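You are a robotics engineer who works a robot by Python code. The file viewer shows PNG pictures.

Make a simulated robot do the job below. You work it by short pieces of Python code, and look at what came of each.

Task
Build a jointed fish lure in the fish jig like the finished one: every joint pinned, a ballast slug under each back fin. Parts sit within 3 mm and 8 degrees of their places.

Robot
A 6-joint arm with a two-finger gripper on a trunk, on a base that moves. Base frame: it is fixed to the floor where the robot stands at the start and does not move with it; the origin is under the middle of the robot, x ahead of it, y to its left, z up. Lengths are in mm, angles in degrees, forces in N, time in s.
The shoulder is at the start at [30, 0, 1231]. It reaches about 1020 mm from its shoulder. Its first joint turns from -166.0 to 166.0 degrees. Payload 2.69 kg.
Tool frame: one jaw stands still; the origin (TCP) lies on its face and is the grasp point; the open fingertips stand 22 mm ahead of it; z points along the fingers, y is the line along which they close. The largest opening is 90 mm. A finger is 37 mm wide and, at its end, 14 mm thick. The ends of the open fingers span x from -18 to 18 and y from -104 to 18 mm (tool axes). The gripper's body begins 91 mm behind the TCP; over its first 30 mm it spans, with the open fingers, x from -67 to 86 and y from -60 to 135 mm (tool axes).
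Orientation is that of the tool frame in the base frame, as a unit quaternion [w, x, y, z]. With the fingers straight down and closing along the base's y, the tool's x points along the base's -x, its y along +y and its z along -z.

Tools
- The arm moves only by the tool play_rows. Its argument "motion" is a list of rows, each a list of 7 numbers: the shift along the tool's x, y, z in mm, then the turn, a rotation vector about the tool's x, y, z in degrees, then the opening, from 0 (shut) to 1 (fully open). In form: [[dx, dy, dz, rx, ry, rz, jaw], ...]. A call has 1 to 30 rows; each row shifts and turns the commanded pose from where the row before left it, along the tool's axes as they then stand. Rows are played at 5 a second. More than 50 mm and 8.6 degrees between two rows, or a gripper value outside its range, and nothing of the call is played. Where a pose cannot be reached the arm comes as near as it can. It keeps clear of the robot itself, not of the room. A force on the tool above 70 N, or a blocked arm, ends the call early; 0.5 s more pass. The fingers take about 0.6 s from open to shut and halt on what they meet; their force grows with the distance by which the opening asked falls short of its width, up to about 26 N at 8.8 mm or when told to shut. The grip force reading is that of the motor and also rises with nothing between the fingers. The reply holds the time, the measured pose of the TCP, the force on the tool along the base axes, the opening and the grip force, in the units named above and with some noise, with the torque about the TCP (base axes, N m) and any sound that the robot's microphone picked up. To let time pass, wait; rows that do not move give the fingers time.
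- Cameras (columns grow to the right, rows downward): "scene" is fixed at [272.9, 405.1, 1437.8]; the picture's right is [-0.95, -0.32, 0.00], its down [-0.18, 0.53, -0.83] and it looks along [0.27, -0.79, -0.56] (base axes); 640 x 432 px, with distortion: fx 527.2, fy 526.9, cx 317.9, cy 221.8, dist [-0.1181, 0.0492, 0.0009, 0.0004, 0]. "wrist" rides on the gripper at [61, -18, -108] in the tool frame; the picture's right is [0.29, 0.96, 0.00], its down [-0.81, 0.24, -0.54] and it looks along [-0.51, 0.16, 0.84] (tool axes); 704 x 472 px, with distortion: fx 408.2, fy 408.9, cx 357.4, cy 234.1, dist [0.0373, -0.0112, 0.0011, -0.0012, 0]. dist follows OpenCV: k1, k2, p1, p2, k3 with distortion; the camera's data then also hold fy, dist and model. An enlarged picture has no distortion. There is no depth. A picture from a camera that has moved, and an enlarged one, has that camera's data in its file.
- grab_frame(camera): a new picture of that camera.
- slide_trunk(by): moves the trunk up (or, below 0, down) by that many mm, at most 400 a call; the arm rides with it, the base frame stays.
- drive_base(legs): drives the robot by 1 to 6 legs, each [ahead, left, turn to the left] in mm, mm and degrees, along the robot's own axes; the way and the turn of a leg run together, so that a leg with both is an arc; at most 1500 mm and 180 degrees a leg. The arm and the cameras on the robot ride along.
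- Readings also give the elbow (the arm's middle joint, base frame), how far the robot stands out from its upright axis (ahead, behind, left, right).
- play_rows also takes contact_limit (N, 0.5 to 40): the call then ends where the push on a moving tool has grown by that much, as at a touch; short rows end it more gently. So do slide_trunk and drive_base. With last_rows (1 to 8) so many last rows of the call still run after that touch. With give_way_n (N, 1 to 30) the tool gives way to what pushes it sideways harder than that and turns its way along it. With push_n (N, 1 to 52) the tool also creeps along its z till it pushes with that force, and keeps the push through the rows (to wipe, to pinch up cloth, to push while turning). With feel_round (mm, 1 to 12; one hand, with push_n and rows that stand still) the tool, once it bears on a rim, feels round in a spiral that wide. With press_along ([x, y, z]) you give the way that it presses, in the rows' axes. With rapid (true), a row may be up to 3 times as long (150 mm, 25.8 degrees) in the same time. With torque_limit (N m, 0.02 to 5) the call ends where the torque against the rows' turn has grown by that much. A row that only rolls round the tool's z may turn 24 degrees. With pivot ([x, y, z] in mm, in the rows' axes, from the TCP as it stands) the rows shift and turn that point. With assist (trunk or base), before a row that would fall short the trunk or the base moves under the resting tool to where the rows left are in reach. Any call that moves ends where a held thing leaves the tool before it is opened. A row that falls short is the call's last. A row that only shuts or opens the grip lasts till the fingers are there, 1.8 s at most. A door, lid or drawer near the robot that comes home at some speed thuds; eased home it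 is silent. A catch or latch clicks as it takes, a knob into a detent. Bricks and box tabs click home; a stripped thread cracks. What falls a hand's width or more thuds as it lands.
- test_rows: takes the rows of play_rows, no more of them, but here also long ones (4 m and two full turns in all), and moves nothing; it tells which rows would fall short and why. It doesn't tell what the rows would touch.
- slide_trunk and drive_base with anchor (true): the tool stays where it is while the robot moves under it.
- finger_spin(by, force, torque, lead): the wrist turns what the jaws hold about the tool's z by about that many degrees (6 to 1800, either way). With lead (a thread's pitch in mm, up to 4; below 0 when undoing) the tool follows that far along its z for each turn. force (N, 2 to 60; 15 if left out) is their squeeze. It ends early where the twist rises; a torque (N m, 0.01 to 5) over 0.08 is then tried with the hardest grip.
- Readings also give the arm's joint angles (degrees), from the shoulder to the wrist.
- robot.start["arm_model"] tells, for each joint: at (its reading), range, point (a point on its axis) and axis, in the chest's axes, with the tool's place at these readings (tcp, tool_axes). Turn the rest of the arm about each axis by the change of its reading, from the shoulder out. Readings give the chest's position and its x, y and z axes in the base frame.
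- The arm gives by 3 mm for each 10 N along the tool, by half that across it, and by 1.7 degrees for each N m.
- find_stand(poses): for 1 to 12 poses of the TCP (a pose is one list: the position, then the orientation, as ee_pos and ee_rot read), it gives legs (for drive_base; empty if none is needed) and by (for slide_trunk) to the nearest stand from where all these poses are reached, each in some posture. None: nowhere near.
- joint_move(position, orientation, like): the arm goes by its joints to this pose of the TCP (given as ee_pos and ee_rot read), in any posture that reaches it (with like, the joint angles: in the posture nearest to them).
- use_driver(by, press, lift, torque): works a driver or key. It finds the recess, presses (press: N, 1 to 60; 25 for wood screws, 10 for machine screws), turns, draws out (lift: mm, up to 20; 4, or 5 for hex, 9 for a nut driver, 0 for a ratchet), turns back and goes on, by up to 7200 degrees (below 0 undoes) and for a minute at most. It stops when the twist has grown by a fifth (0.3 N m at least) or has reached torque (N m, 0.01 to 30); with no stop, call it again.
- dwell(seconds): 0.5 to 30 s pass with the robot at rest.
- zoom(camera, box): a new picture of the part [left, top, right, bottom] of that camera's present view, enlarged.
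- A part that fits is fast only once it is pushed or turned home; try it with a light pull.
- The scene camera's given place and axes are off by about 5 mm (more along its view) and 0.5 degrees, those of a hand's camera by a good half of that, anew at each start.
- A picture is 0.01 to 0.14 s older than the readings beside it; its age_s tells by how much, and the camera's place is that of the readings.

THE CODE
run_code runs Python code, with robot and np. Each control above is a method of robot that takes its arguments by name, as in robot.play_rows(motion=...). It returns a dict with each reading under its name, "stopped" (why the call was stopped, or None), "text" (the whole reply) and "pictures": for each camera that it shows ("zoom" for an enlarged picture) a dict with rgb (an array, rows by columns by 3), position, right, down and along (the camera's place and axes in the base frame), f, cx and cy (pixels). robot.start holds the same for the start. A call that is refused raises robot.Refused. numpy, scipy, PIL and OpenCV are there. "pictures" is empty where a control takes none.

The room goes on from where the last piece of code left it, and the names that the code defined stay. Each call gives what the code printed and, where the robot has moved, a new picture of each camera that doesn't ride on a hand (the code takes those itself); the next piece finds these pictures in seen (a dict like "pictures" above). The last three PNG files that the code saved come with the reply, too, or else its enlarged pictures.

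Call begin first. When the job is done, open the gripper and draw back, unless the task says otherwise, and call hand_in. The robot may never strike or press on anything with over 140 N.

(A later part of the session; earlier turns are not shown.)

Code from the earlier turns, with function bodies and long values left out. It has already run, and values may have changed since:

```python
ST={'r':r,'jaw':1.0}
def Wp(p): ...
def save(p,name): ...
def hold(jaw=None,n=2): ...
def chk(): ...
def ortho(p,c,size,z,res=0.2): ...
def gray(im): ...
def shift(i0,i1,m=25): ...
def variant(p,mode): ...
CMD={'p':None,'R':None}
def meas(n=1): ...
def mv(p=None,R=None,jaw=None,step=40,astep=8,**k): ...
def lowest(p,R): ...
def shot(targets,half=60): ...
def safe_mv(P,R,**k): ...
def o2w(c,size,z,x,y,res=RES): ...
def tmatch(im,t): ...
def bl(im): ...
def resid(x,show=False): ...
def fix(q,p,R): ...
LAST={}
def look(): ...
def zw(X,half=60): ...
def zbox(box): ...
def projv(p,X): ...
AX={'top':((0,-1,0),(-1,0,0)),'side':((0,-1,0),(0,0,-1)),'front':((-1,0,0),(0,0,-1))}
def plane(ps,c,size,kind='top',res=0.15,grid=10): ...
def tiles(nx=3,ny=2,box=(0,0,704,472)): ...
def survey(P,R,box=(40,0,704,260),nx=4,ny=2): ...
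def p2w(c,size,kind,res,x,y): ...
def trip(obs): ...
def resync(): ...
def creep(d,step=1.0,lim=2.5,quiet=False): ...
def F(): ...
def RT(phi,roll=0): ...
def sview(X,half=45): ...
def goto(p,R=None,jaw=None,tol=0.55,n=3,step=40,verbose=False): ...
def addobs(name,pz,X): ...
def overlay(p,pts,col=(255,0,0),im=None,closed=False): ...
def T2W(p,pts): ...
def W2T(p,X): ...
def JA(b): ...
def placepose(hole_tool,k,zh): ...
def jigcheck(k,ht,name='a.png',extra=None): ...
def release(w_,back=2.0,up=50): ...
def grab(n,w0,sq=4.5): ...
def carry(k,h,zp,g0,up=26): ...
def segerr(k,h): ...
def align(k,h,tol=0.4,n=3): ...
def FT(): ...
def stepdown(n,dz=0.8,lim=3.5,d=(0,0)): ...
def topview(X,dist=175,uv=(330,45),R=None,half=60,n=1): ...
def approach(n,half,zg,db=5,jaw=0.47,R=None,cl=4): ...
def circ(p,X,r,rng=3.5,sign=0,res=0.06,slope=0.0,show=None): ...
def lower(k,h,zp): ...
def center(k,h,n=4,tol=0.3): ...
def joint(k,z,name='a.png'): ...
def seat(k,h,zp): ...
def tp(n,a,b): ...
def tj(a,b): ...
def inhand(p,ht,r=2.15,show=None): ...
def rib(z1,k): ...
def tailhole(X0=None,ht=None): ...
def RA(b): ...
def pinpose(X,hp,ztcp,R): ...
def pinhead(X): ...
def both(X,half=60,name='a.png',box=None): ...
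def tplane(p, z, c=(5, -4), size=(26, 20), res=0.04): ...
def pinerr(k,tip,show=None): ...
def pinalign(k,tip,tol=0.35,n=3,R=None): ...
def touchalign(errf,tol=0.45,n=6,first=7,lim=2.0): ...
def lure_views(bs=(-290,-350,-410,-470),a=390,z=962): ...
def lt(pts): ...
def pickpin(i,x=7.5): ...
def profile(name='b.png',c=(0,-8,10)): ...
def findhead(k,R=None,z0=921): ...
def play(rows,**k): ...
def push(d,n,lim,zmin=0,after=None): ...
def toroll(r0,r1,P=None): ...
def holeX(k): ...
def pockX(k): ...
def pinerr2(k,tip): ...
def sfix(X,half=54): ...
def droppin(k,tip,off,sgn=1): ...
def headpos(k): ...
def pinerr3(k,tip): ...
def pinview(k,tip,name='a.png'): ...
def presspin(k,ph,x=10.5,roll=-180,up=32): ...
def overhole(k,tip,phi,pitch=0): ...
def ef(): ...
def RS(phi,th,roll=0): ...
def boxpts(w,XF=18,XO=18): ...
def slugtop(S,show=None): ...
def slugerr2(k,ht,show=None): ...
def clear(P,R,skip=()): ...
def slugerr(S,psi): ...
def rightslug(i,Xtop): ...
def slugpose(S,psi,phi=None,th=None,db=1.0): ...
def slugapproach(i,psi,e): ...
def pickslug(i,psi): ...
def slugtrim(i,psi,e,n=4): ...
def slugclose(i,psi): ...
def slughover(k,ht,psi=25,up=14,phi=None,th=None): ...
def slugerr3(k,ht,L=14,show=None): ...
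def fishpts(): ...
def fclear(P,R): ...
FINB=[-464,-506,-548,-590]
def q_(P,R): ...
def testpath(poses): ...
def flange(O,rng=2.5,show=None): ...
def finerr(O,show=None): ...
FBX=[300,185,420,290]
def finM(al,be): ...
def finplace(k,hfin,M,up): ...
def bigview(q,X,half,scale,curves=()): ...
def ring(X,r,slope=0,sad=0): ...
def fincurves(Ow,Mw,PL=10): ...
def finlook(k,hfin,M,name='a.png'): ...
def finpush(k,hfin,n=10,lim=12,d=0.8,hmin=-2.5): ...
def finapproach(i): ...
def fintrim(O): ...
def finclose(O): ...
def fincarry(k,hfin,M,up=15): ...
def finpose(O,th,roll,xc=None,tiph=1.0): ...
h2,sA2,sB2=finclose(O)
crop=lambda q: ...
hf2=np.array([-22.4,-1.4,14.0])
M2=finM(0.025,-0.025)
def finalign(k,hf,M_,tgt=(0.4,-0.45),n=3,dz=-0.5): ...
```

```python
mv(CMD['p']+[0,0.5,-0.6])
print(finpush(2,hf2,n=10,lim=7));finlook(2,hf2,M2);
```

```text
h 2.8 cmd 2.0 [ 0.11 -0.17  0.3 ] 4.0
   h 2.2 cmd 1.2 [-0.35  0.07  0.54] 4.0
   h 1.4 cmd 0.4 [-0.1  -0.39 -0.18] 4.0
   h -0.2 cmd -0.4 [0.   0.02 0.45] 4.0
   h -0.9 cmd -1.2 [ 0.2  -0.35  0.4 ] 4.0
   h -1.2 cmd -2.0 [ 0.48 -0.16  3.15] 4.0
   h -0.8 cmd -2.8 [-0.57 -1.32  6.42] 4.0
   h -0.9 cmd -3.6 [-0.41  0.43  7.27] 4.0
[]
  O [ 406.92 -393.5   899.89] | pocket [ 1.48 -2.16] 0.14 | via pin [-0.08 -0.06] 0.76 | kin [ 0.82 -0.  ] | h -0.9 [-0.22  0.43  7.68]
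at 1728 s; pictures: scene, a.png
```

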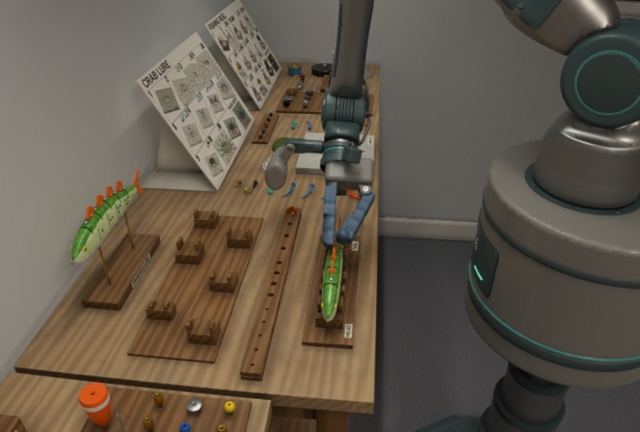

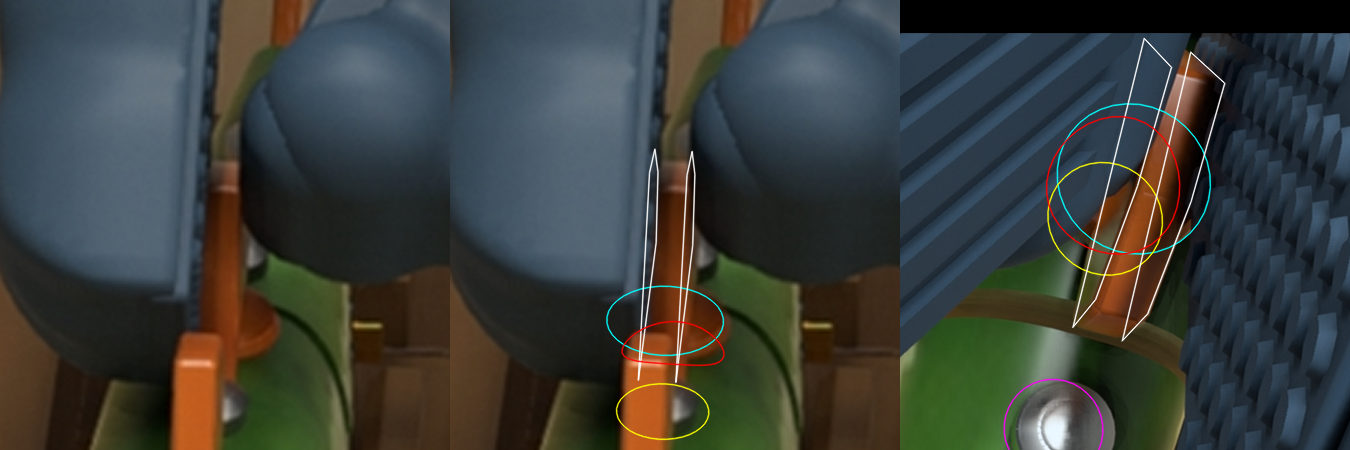

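```python
mv(CMD['p']+[0,0,2.6]);print(F())
hold(9/90,3);mv(CMD['p']+[0.2,0,2.2]);print(F());look();qa=zbox(FBX);sa=sfix(pockX(2)+[0,0,12])
hold(0.0,4);print(F(),ST['r']['gripper_width'],ST['r']['grip_force']);look();qb=zbox(FBX)
save(np.hstack([crop(qa),crop(qb),crop(sB2)]),'b.png')
print(finpush(2,hf2,n=6,lim=7,hmin=-3));finlook(2,hf2,M2);
```

```text
>> heard: snap
[-0.63 -0.04  3.45]
[-0.08 -0.08 -0.06]
[ 0.1  -0.07  0.19] 3.9 23.5
   h 1.2 cmd 0.4 [-0.02  0.48  3.29] 3.9
   h 1.2 cmd -0.4 [-0.14  0.41  3.54] 3.9
   h 1.8 cmd -1.2 [-1.34  1.05  7.28] 3.9
[]
  O [ 407.84 -393.73  902.56] | pocket [ 3.48 -1.07] 0.19 | via pin [ 0.06 -0.65] 0.75 | kin [ 1.74 -0.23] | h 1.8 [-1.28  1.15  7.56]
at 1737 s; pictures: scene, b.png, a.png
```

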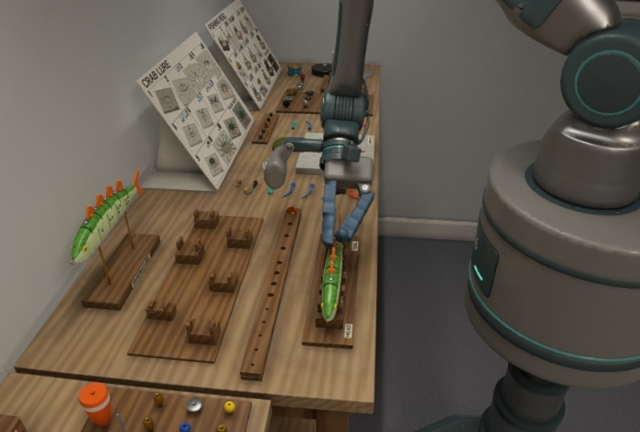

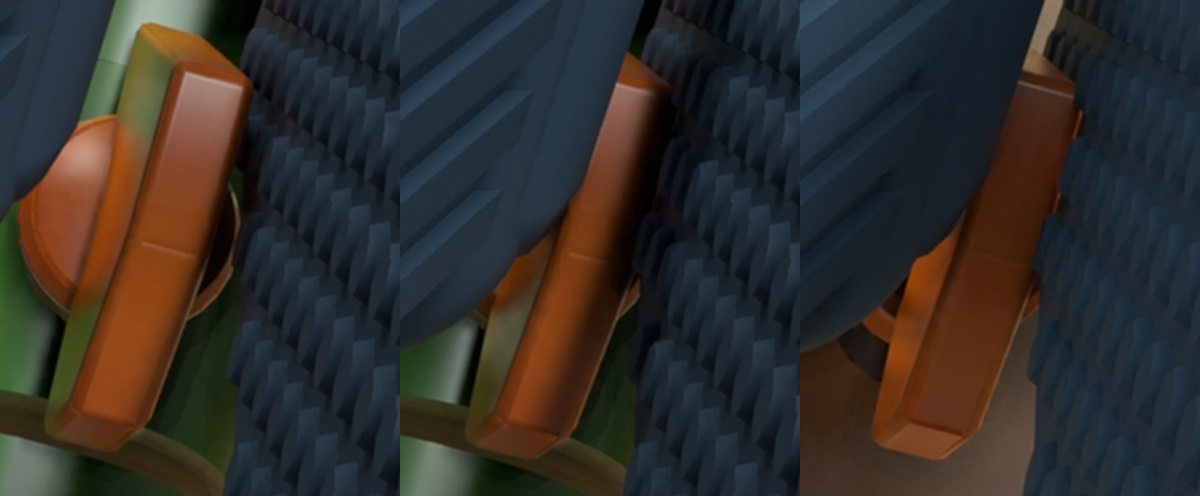

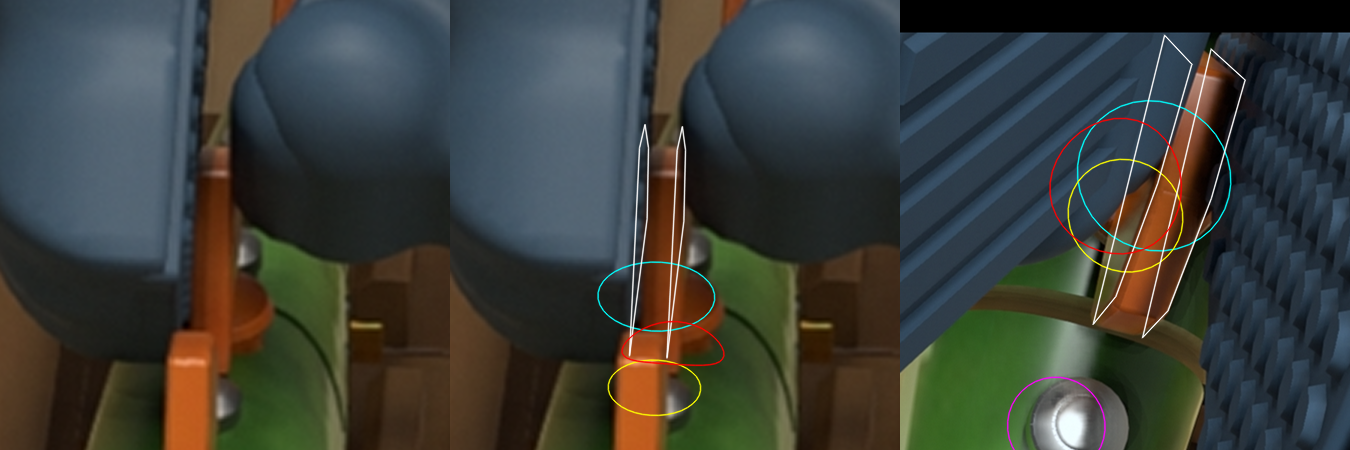

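```python
mv(CMD['p']+[-0.5,0,2.6]);print(F())
hold(13/90,3);mv(CMD['p']+[1.5,0,0.5]);print(F())
t=creep([0,-4,30],2,3.0)
look();qb=zw(pockX(2)+[0,0,8],70)
save(np.hstack([qb['rgb'][:435],sview(pockX(2)+[0,0,12],54)['rgb'][:435]]),'a.png')
save(plane(qb,pockX(2)+[0,0,3.5],(50,26),'top',0.07,5),'c.png')
```

```text
[-0.6   0.53  0.44]
[-0.11  0.31 -0.03]
at 1745 s; pictures: scene, a.png, c.png
```

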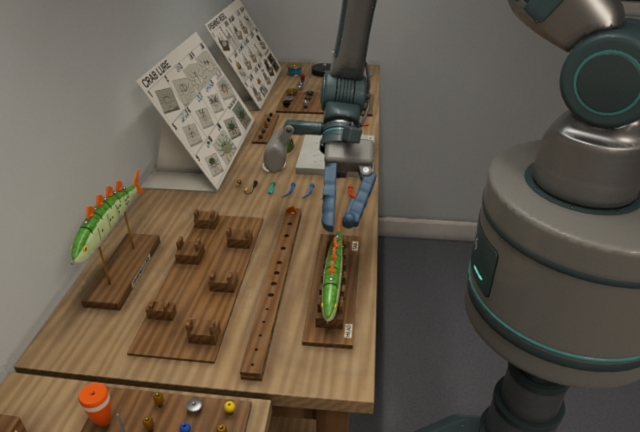

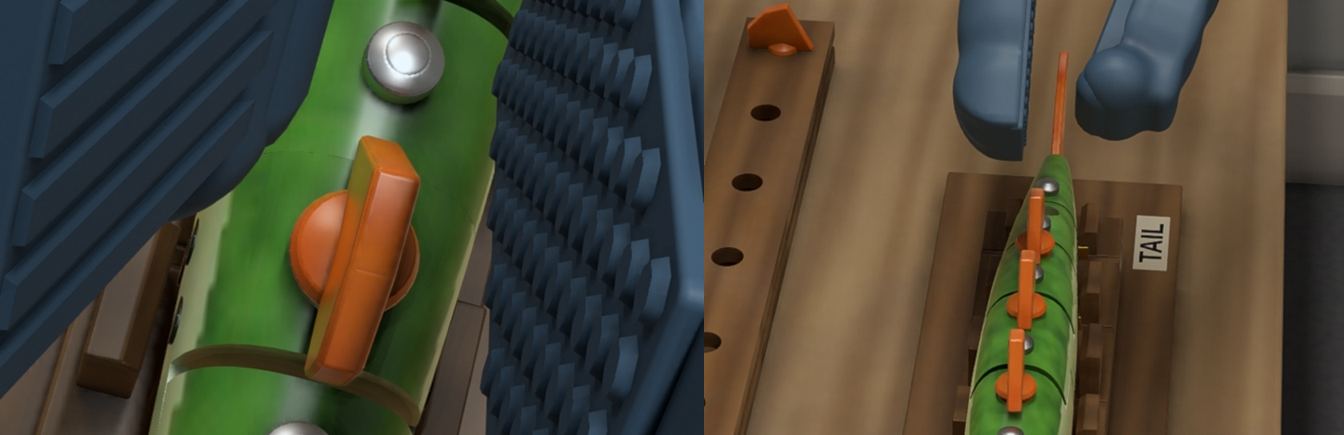

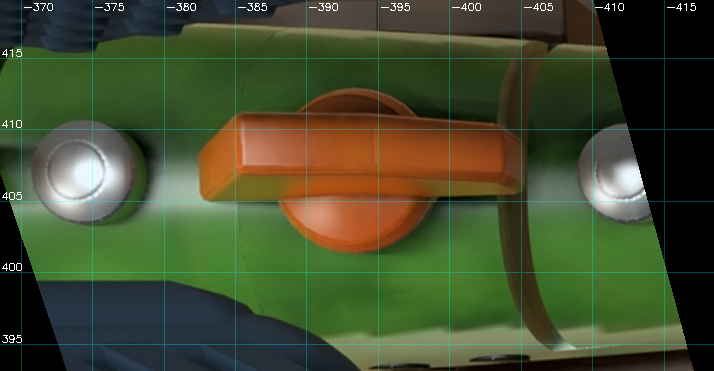

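```python
XC=6.0
def fintrim(O,tgt=(0.4,0.4,0.0)):
    for j in range(4):
        e,s=finerr(O);d=np.array(tgt)-e
        if abs(d[0])<0.6 and abs(d[1])<0.5 and abs(d[2])<0.6: break
        mv(CMD['p']+0.75*d)
    return e
O=finapproach(3);print(O)
if O is not None: fintrim(O,(0.3,0.45,0.8));finerr(O)
save(np.hstack([LAST['zz']['rgb'][:435],sview(np.array([511,FINB[3],850.]),54)['rgb'][:435]]),'a.png')
```

```text
[('hb', 12.1), ('h1c', 13.6), ('h1b', 32.0)]
  flange [ 512.04 -588.86  837.5 ] 0.53 err [-0.46  1.56 23.99] tool [-40.65  -2.6   30.29]
  flange [ 511.98 -588.8   837.5 ] 0.51 err [0.35 2.68 9.53] tool [-28.76  -3.78  22.04]
  touch: stopped in row 18: the force on the tool changed by as much as was asked; the commanded po p [ 511.2  -585.38  862.94] F [-0.94 -0.09  1.9 ] mean [-0.93  0.25  1.9 ]
  flange [ 512.82 -588.26  837.5 ] 0.43 err [-0.89  1.59 -1.24] tool [-21.06  -2.77  14.39]
  flange [ 512.22 -589.28  837.5 ] 0.5 err [-0.69  2.39 -0.16] tool [-21.76  -3.57  15.24]
  flange [ 512.16 -589.22  837.5 ] 0.39 err [-0.27  0.66  0.87] tool [-22.31  -1.82  16.21]
[-0.07  0.21  0.04]
[ 511.2 -590.   837.5]
  flange [ 512.16 -589.22  837.5 ] 0.39 err [-0.27  0.66  0.87] tool [-22.31  -1.82  16.21]
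  flange [ 512.16 -589.22  837.5 ] 0.39 err [-0.27  0.66  0.87] tool [-22.31  -1.82  16.21]
at 1768 s; pictures: scene, a.png
```

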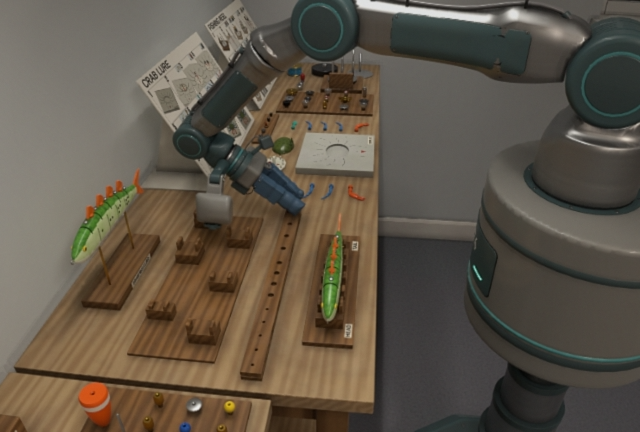

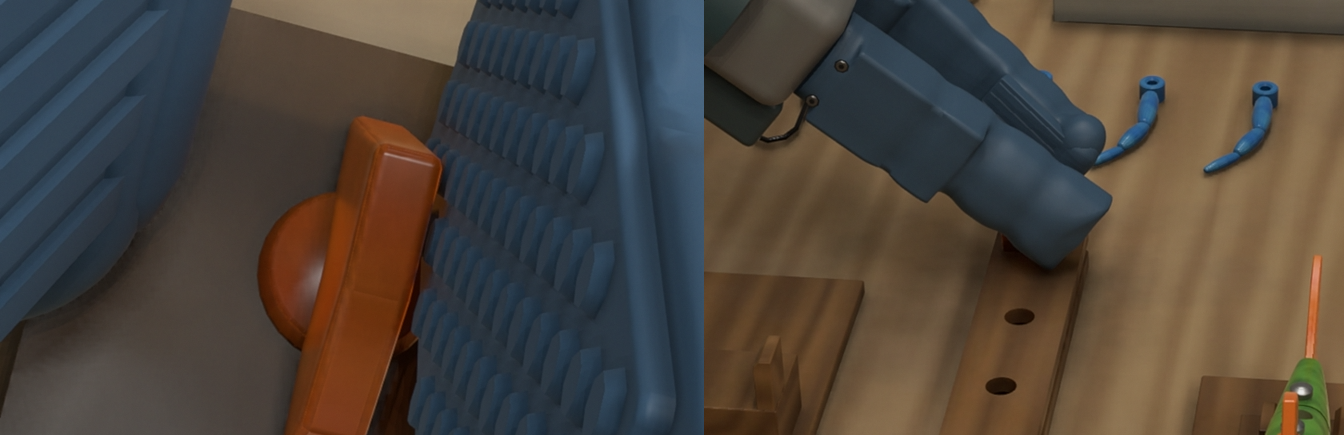

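```python
h3,sA3,sB3=finclose(O);print(h3)
save(np.hstack([crop(sA3),crop(sB3),crop(sB2)]),'a.png')
```

```text
flange [ 512.16 -589.16  837.5 ] 0.39 err [-0.26  0.65  0.87] tool [-22.31  -1.81  16.22]
[-0.16  0.38  0.08] 3.9 23.7
[-0.04  0.36 -0.06]
[ 0.04 -0.05  0.11] 3.9 23.2
[-22.3   -1.86  16.23]
at 1779 s; pictures: scene, a.png
```

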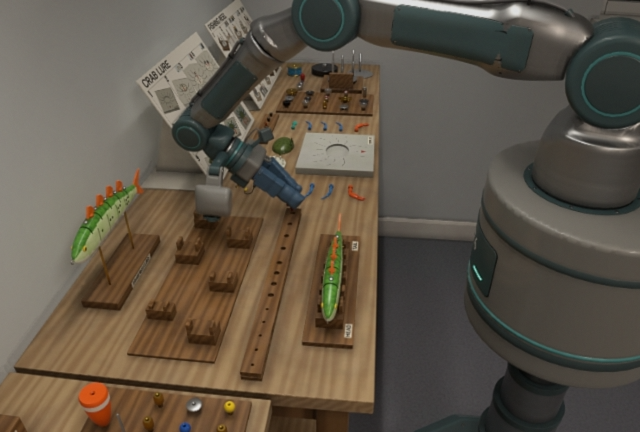

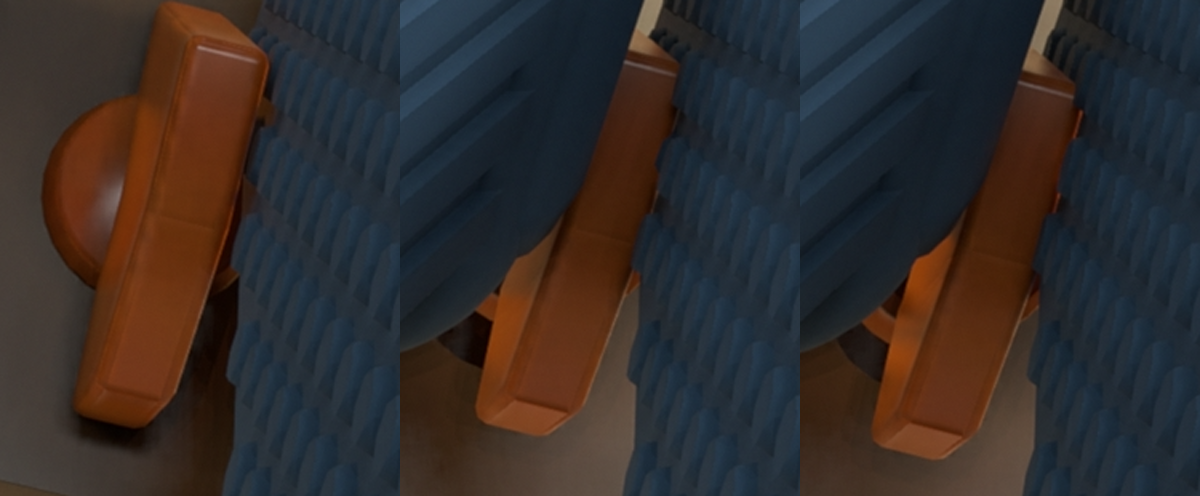

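```python
hf3=np.array([-22.5,-1.4,16.0])
print(fincarry(3,hf3,M2,up=17));finlook(3,hf3,M2);
```

```text
True
  O [ 406.76 -430.55  908.2 ] | pocket [-0.32 -1.69] 0.2 | via pin [-1.1  -1.45] 0.88 | kin [ 0.46 -0.85] | h 16.5 [-0.05 -0.17 -0.08]
at 1791 s; pictures: scene, a.png
```

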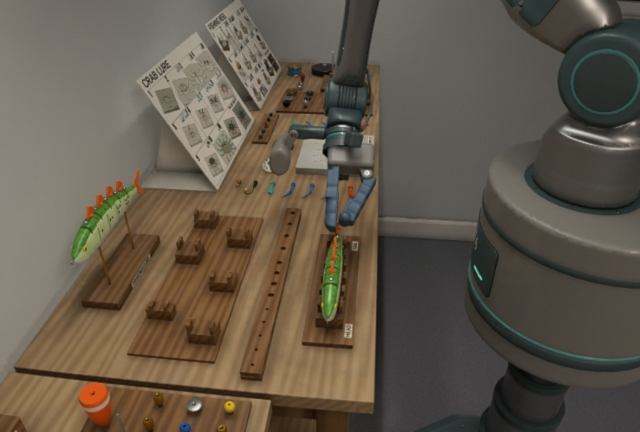

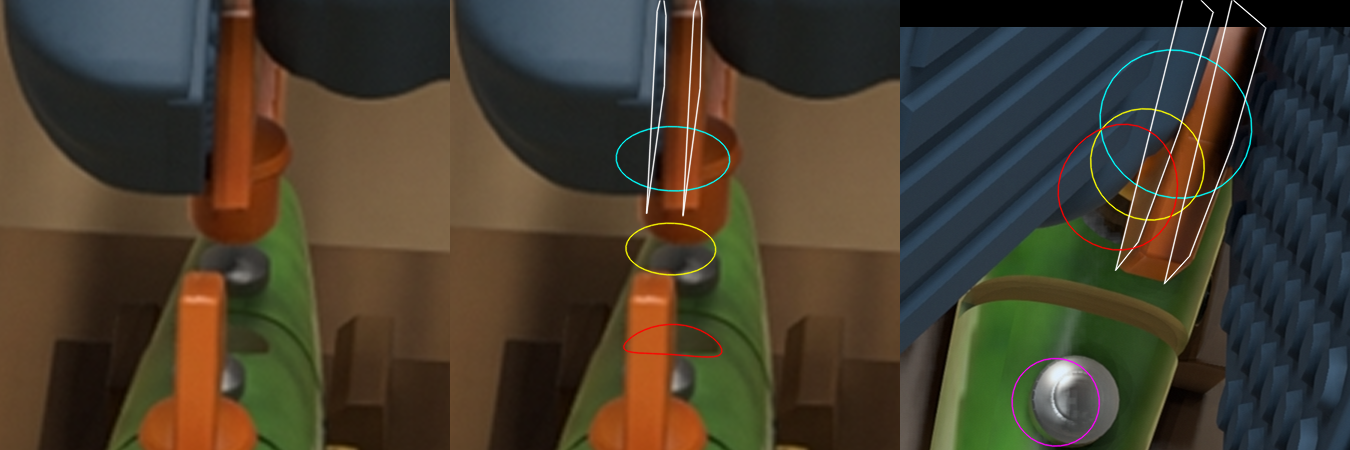

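```python
t=creep([1.2,0.9,-6],1.0,2.0)
print(finalign(3,hf3,M2,tgt=(0.2,-0.5),dz=-0.7,n=2))
```

```text
O [ 407.95 -429.3   903.09] | pocket [-0.33 -0.92] 0.18 | via pin [ 0.27 -0.62] 0.85 | kin [1.65 0.4 ] | h 11.4 [-0.34  0.14  0.05]
[ 0.07 -0.12]
at 1793 s; pictures: scene, a.png
```

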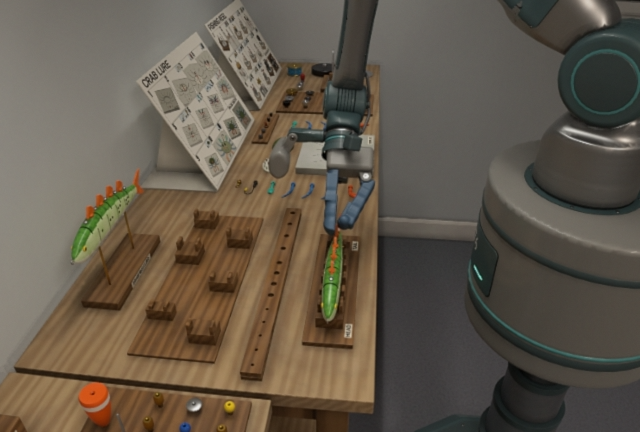

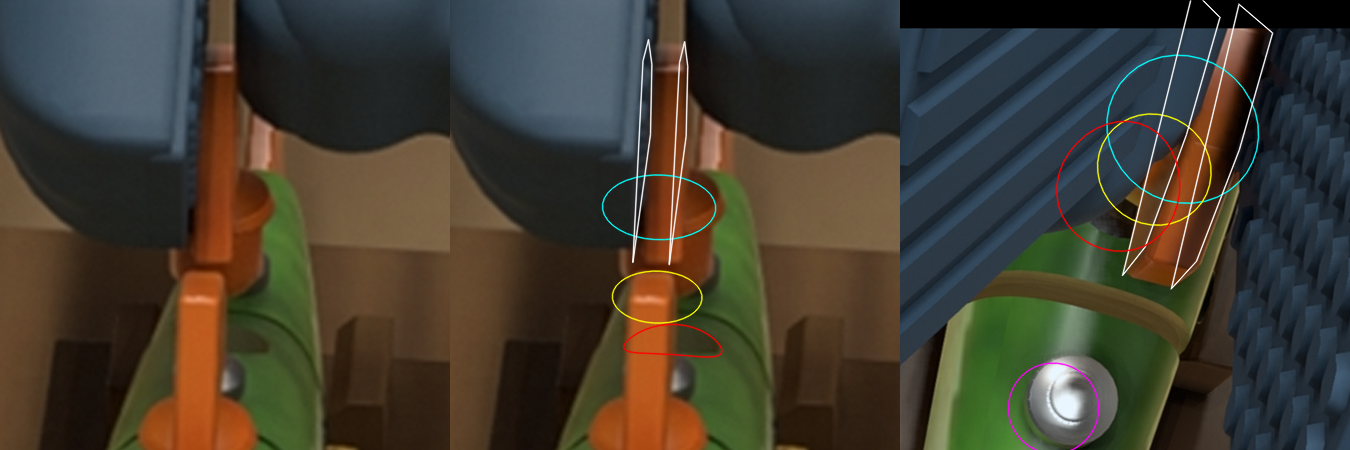

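```python
t=creep([-0.3,0,-4],0.6,2.0);finlook(3,hf3,M2);
```

```text
O [ 407.09 -428.89  897.94] | pocket [-1.55  3.21] 0.22 | via pin [-0.77  0.39] 0.86 | kin [0.79 0.81] | h 6.2 [ 0.06 -0.41 -0.3 ]
at 1796 s; pictures: scene, a.png
```

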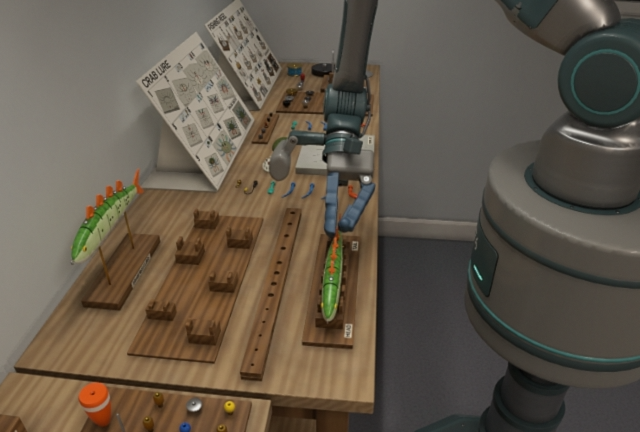

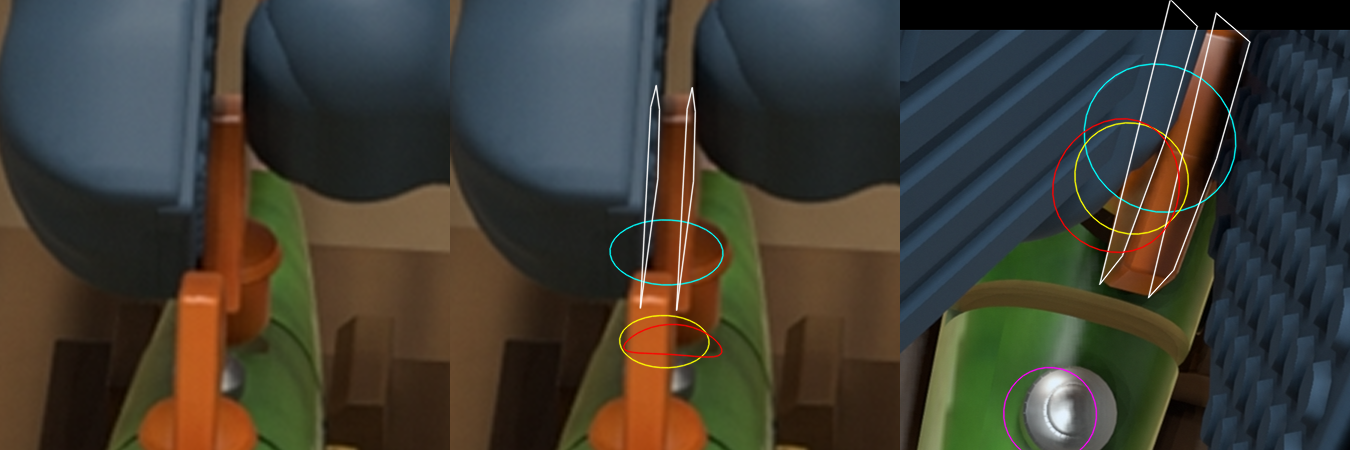

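```python
mv(CMD['p']+[0.5,-0.7,0]);finlook(3,hf3,M2,'b.png')
t=creep([0,0,-4],0.6,2.0);finlook(3,hf3,M2);
```

```text
O [ 408.64 -430.04  897.95] | pocket [ 2.76 -1.06] 0.16 | via pin [ 0.3  -0.58] 0.83 | kin [ 2.34 -0.34] | h 6.3 [-0.34  0.18 -0.05]
  O [ 407.87 -430.55  894.9 ] | pocket [ 2.95 -1.21] 0.13 | via pin [ 0.01 -0.97] 0.83 | kin [ 1.57 -0.85] | h 3.2 [ 0.06 -0.09  0.14]
at 1801 s; pictures: scene, b.png, a.png
```

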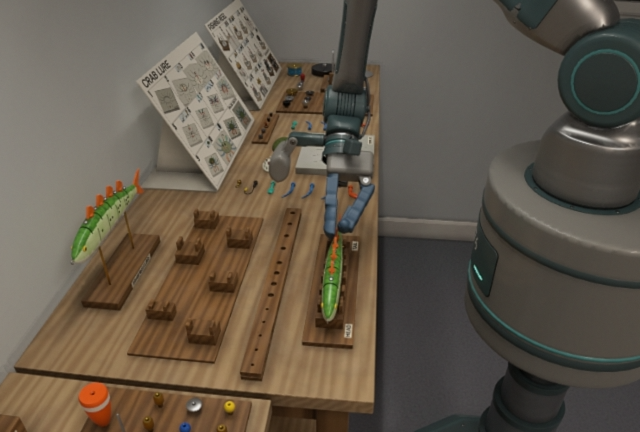

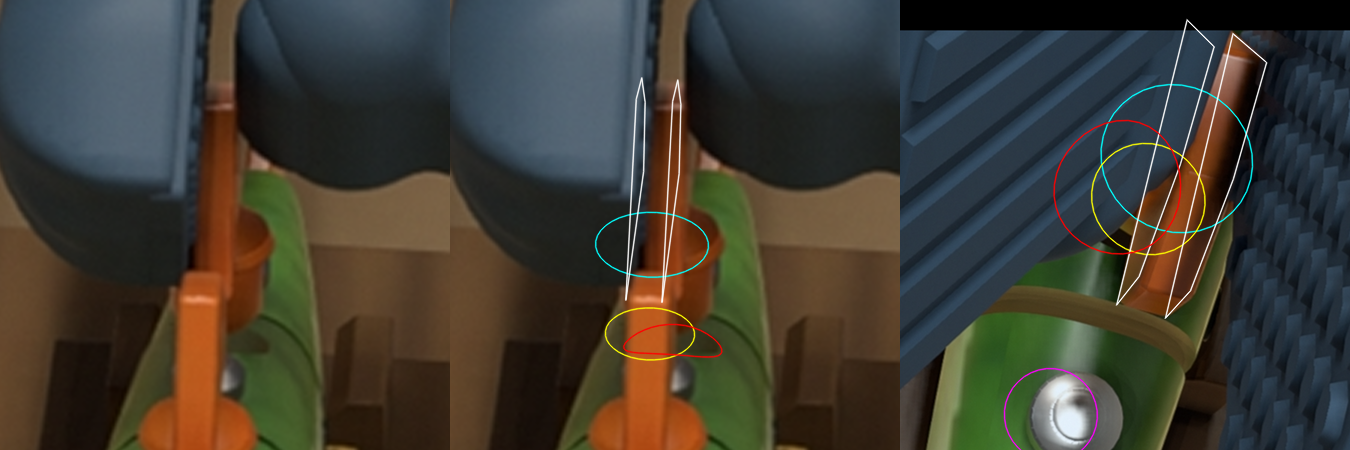

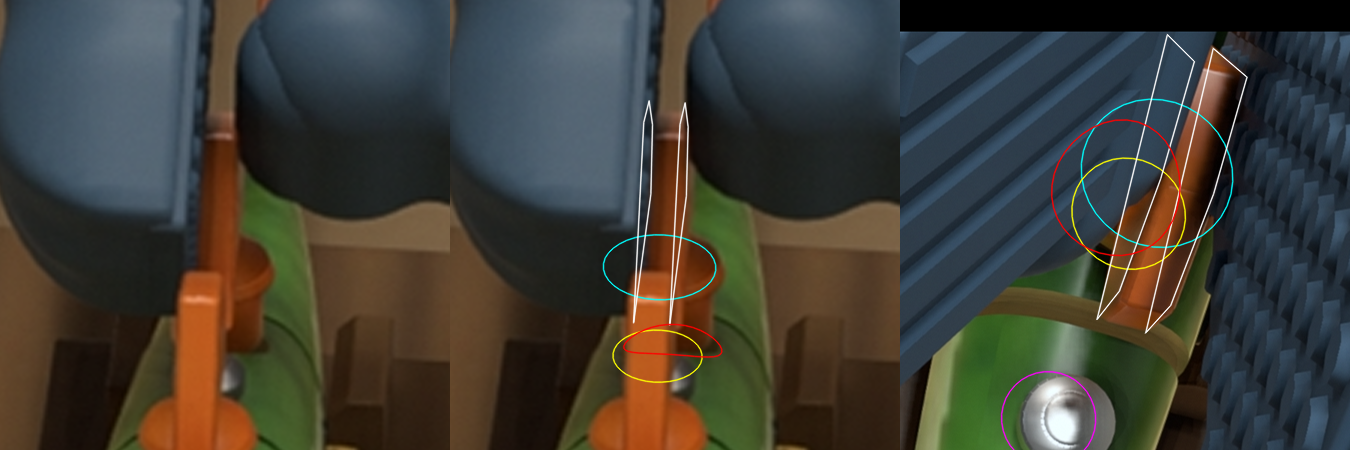

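```python
mv(CMD['p']+[-0.2,0.2,-0.7])
print(finpush(3,hf3,n=10,lim=5.5,hmin=-4.5));finlook(3,hf3,M2);
```

```text
h 1.5 cmd 1.5 [-0.18  0.1   0.24] 3.9
   h -0.4 cmd 0.7 [-0.27  0.05  0.09] 3.9
   h -0.1 cmd -0.1 [-0.02 -0.34 -0.45] 3.9
   h -0.7 cmd -0.9 [ 0.02 -0.89  2.34] 3.9
   h -2.4 cmd -1.7 [ 0.52 -1.27  2.58] 3.9
   h -2.9 cmd -2.5 [ 0.53 -0.23  3.13] 3.9
   >> heard: snap
   h -2.8 cmd -3.3 [0.46 0.28 4.91] 3.9
['heard: snap']
  O [ 407.04 -429.45  888.87] | pocket [ 1.58 -1.31] 0.14 | via pin [-0.46 -0.29] 0.81 | kin [0.74 0.25] | h -2.8 [ 0.32 -0.    4.84]
at 1809 s; pictures: scene, a.png
```

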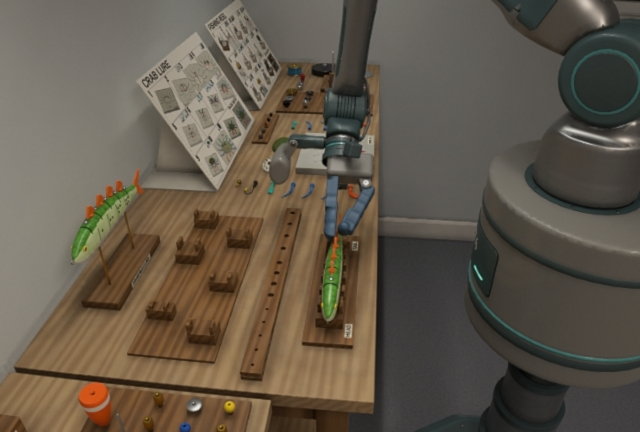

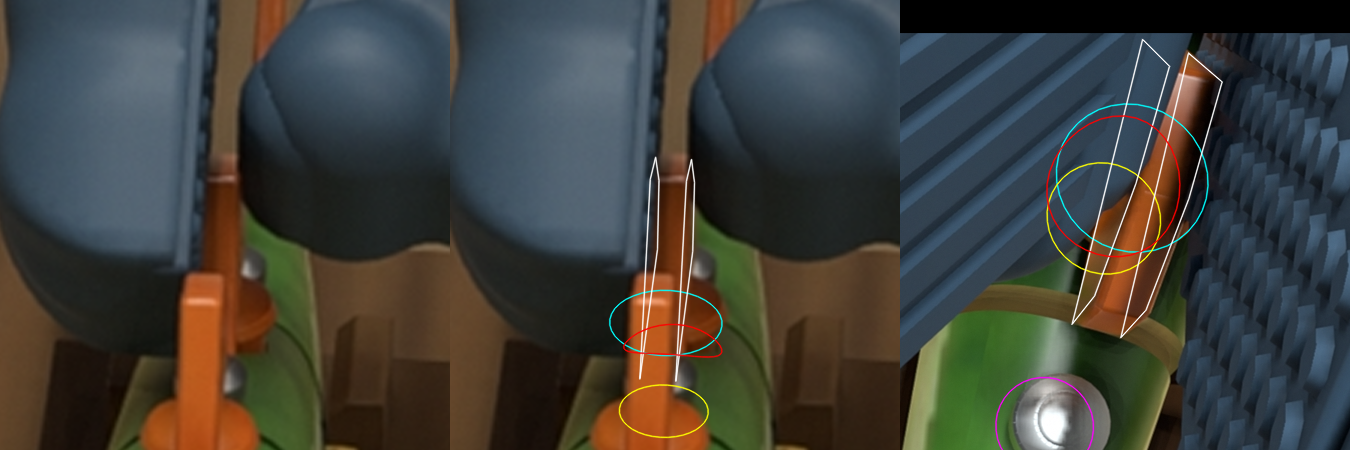

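```python
mv(CMD['p']+[0,0,1.5]);print(F())
hold(13/90,3);mv(CMD['p']+[1.5,-0.5,1.0]);print(F())
t=creep([0,-5,30],2,3.0)
look();qb=zw(pockX(3)+[0,0,8],70)
save(np.hstack([qb['rgb'][:435],sview(pockX(2)+[0,0,12],54)['rgb'][:435]]),'a.png')
save(plane(qb,pockX(3)+[0,0,3.5],(50,26),'top',0.07,5),'c.png')
```

```text
[-0.18  0.91  3.61]
[ 0.22  0.14 -0.14]
at 1816 s; pictures: scene, a.png, c.png
```

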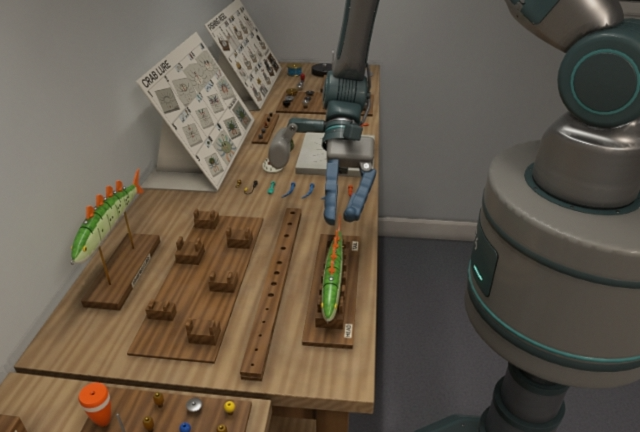

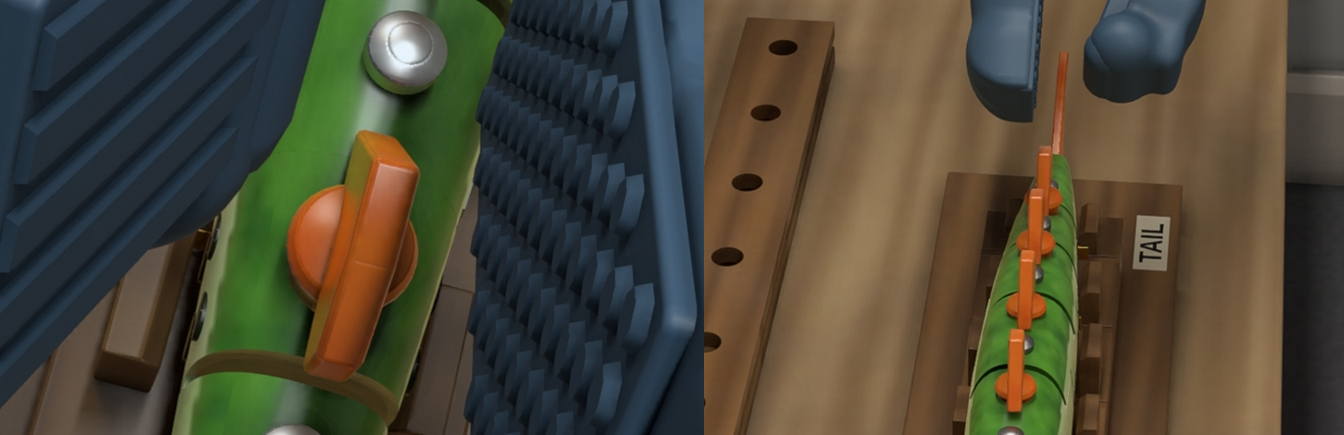

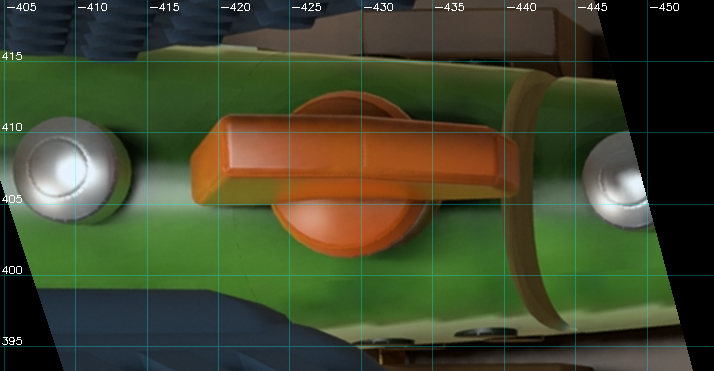

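```python
mv([CMD['p'][0],CMD['p'][1],1000],step=15)
Rv=RS(0,62,-90)
pics=[]
P=np.array([505,-440,935.]);print(clear(P,Rv))
safe_mv(P+[0,0,65],Rv,step=25,astep=6)
for b in (-450,-385,-320):
    safe_mv([505,b,935.],Rv,step=20);look();base=LAST['b']
    pics.append(zw([405.8,b-10,895],200))
print(base['position'])
save(base['rgb'],'a.png')
built=plane(pics,[405.8,-395,890],(280,80),'side',0.2,10);print(AX)
save(built,'b.png')
```

```text
[('hb', 55.8), ('h1c', 66.7), ('h4c', 67.7)]
[ 573.85 -338.37 1038.75]
{'top': ((0, -1, 0), (-1, 0, 0)), 'side': ((0, -1, 0), (0, 0, -1)), 'front': ((-1, 0, 0), (0, 0, -1))}
at 1827 s; pictures: scene, a.png, b.png
```

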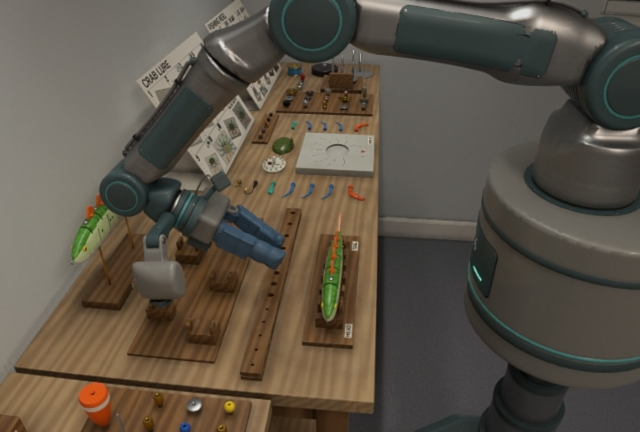

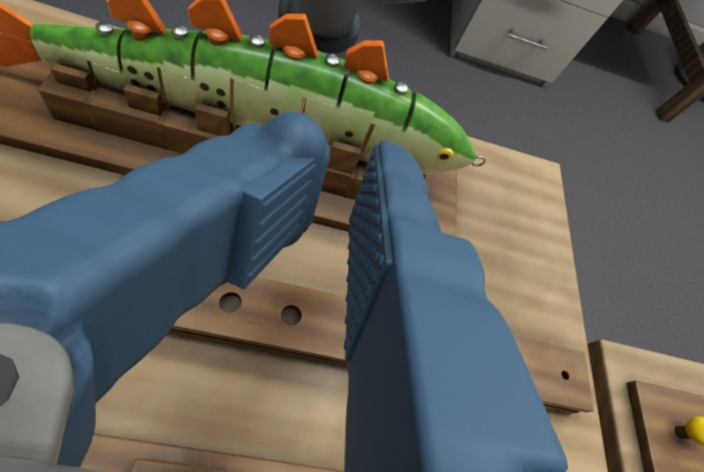

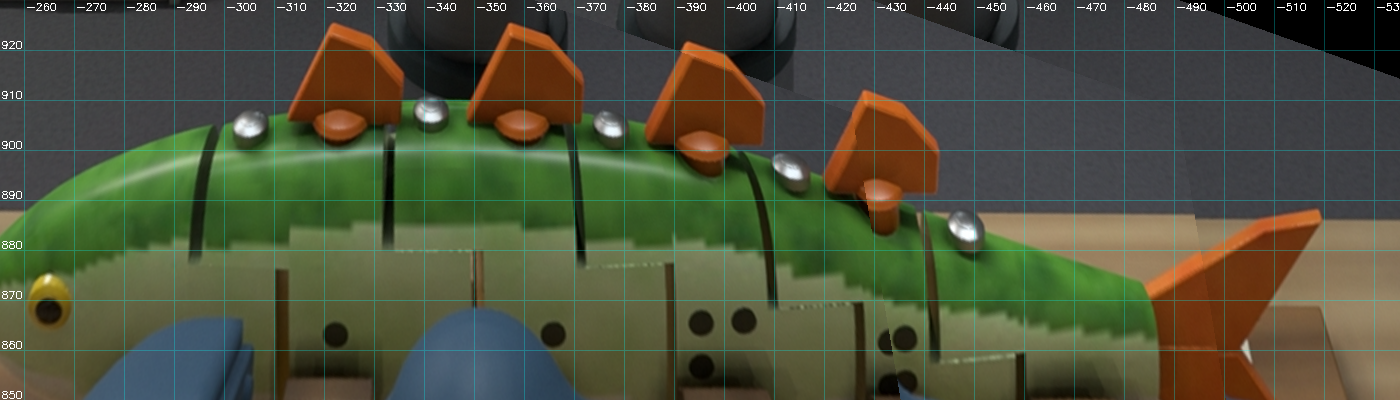

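```python
mv([505,-330,1020],step=20)
safe_mv([560,-380,1060],RT(0,-90),step=25,astep=6)
mv(jaw=1.0)
Rf=RS(0,-18,-90)
safe_mv([610,-400,1040],Rf,step=20,astep=5);look();print(ST['r']['joint angles'],LAST['b']['position'])
save(LAST['b']['rgb'],'a.png')
```

```text
[3.1, 32.6, 0.0, 111.7, 3.8, 17.7, -6.7] [ 518.91 -420.62 1128.78]
at 1834 s; pictures: scene, a.png
```

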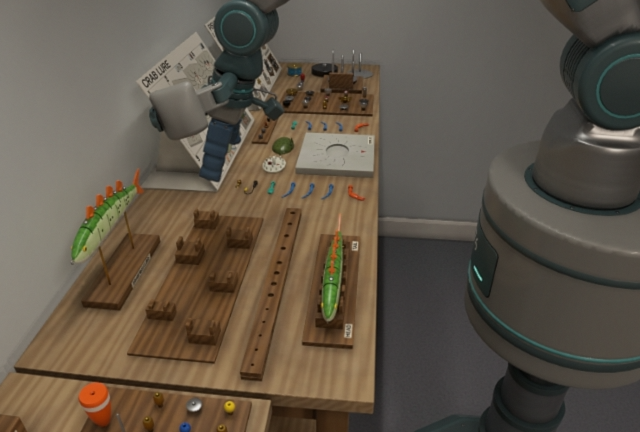

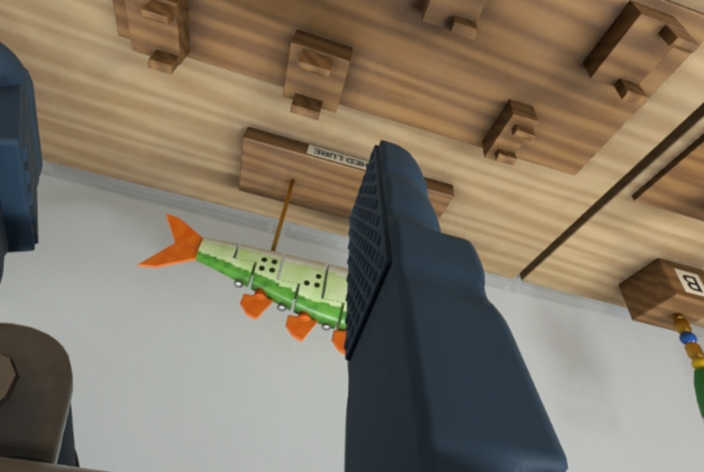

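```python
safe_mv([610,-285,1040],Rf,step=25);look();b_=LAST['b']
zf=[zw([798,b,990],150) for b in (-480,-400,-330)]
fin_=plane(zf,[798,-395,985],(280,110),'side',0.2,10)
save(fin_,'a.png');save(built,'b.png')
```

```text
at 1836 s; pictures: scene, a.png, b.png
```

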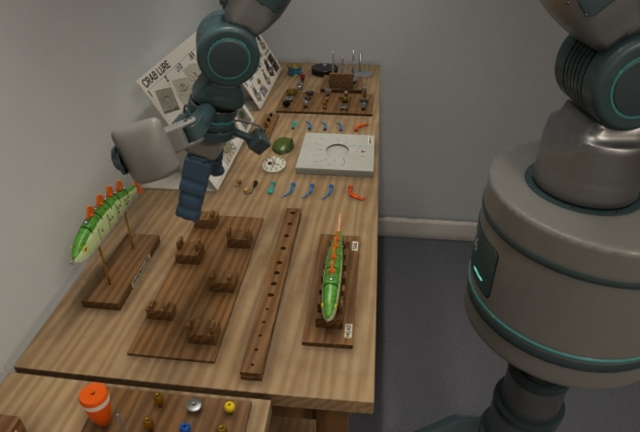

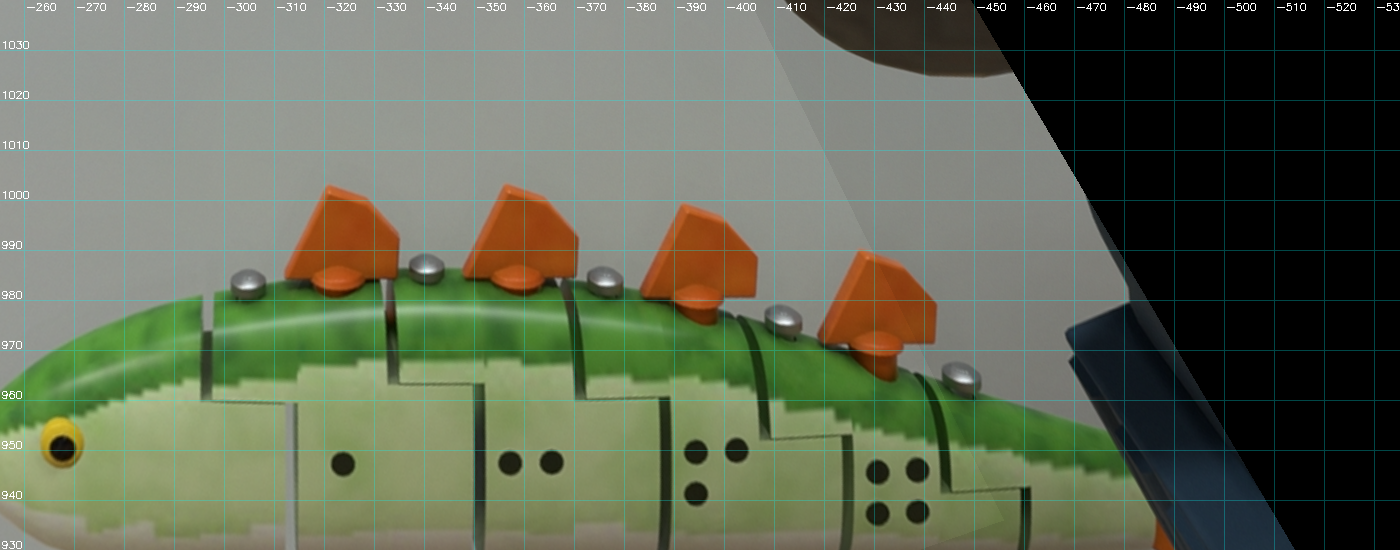

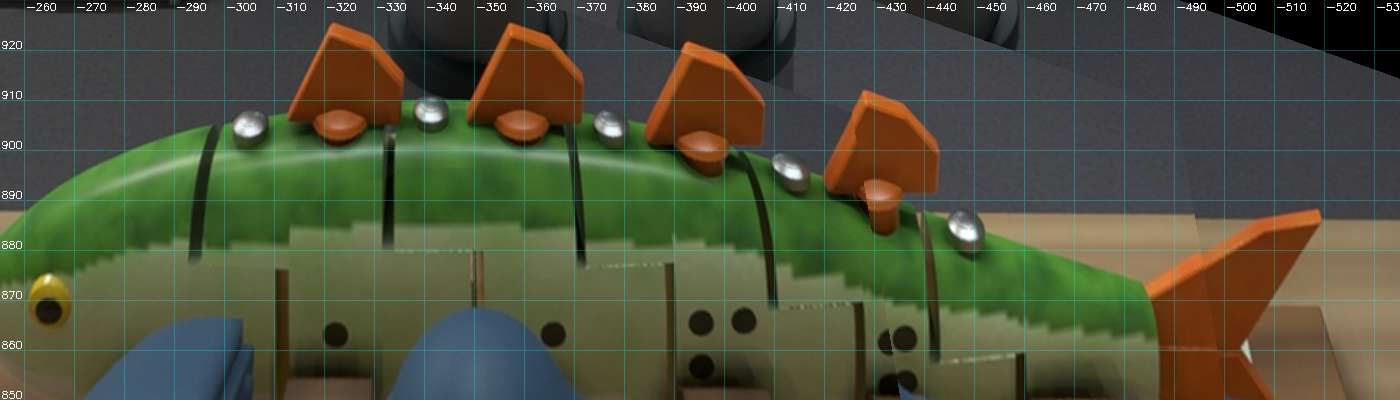

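```python
safe_mv([650,-375,1095],Rf,step=20);look();print(LAST['b']['position'],[p['position'] for p in pics])
zf2=zw([798,-412,975],110)
A=plane(zf2,[798,-412,978],(100,50),'side',0.1,5)
B=plane(pics[1],[406.3,-412.5,899],(100,50),'side',0.1,5)
C=plane(pics[0],[406.3,-412.5,899],(100,50),'side',0.1,5)
save(A,'a.png');save(B,'b.png');save(C,'c.png')
```

```text
[ 558.05 -394.06 1181.09] [array([ 573.35, -467.06, 1038.74]), array([ 573.41, -403.67, 1039.27]), array([ 573.85, -338.37, 1038.75])]
at 1838 s; pictures: scene, a.png, b.png, c.png
```

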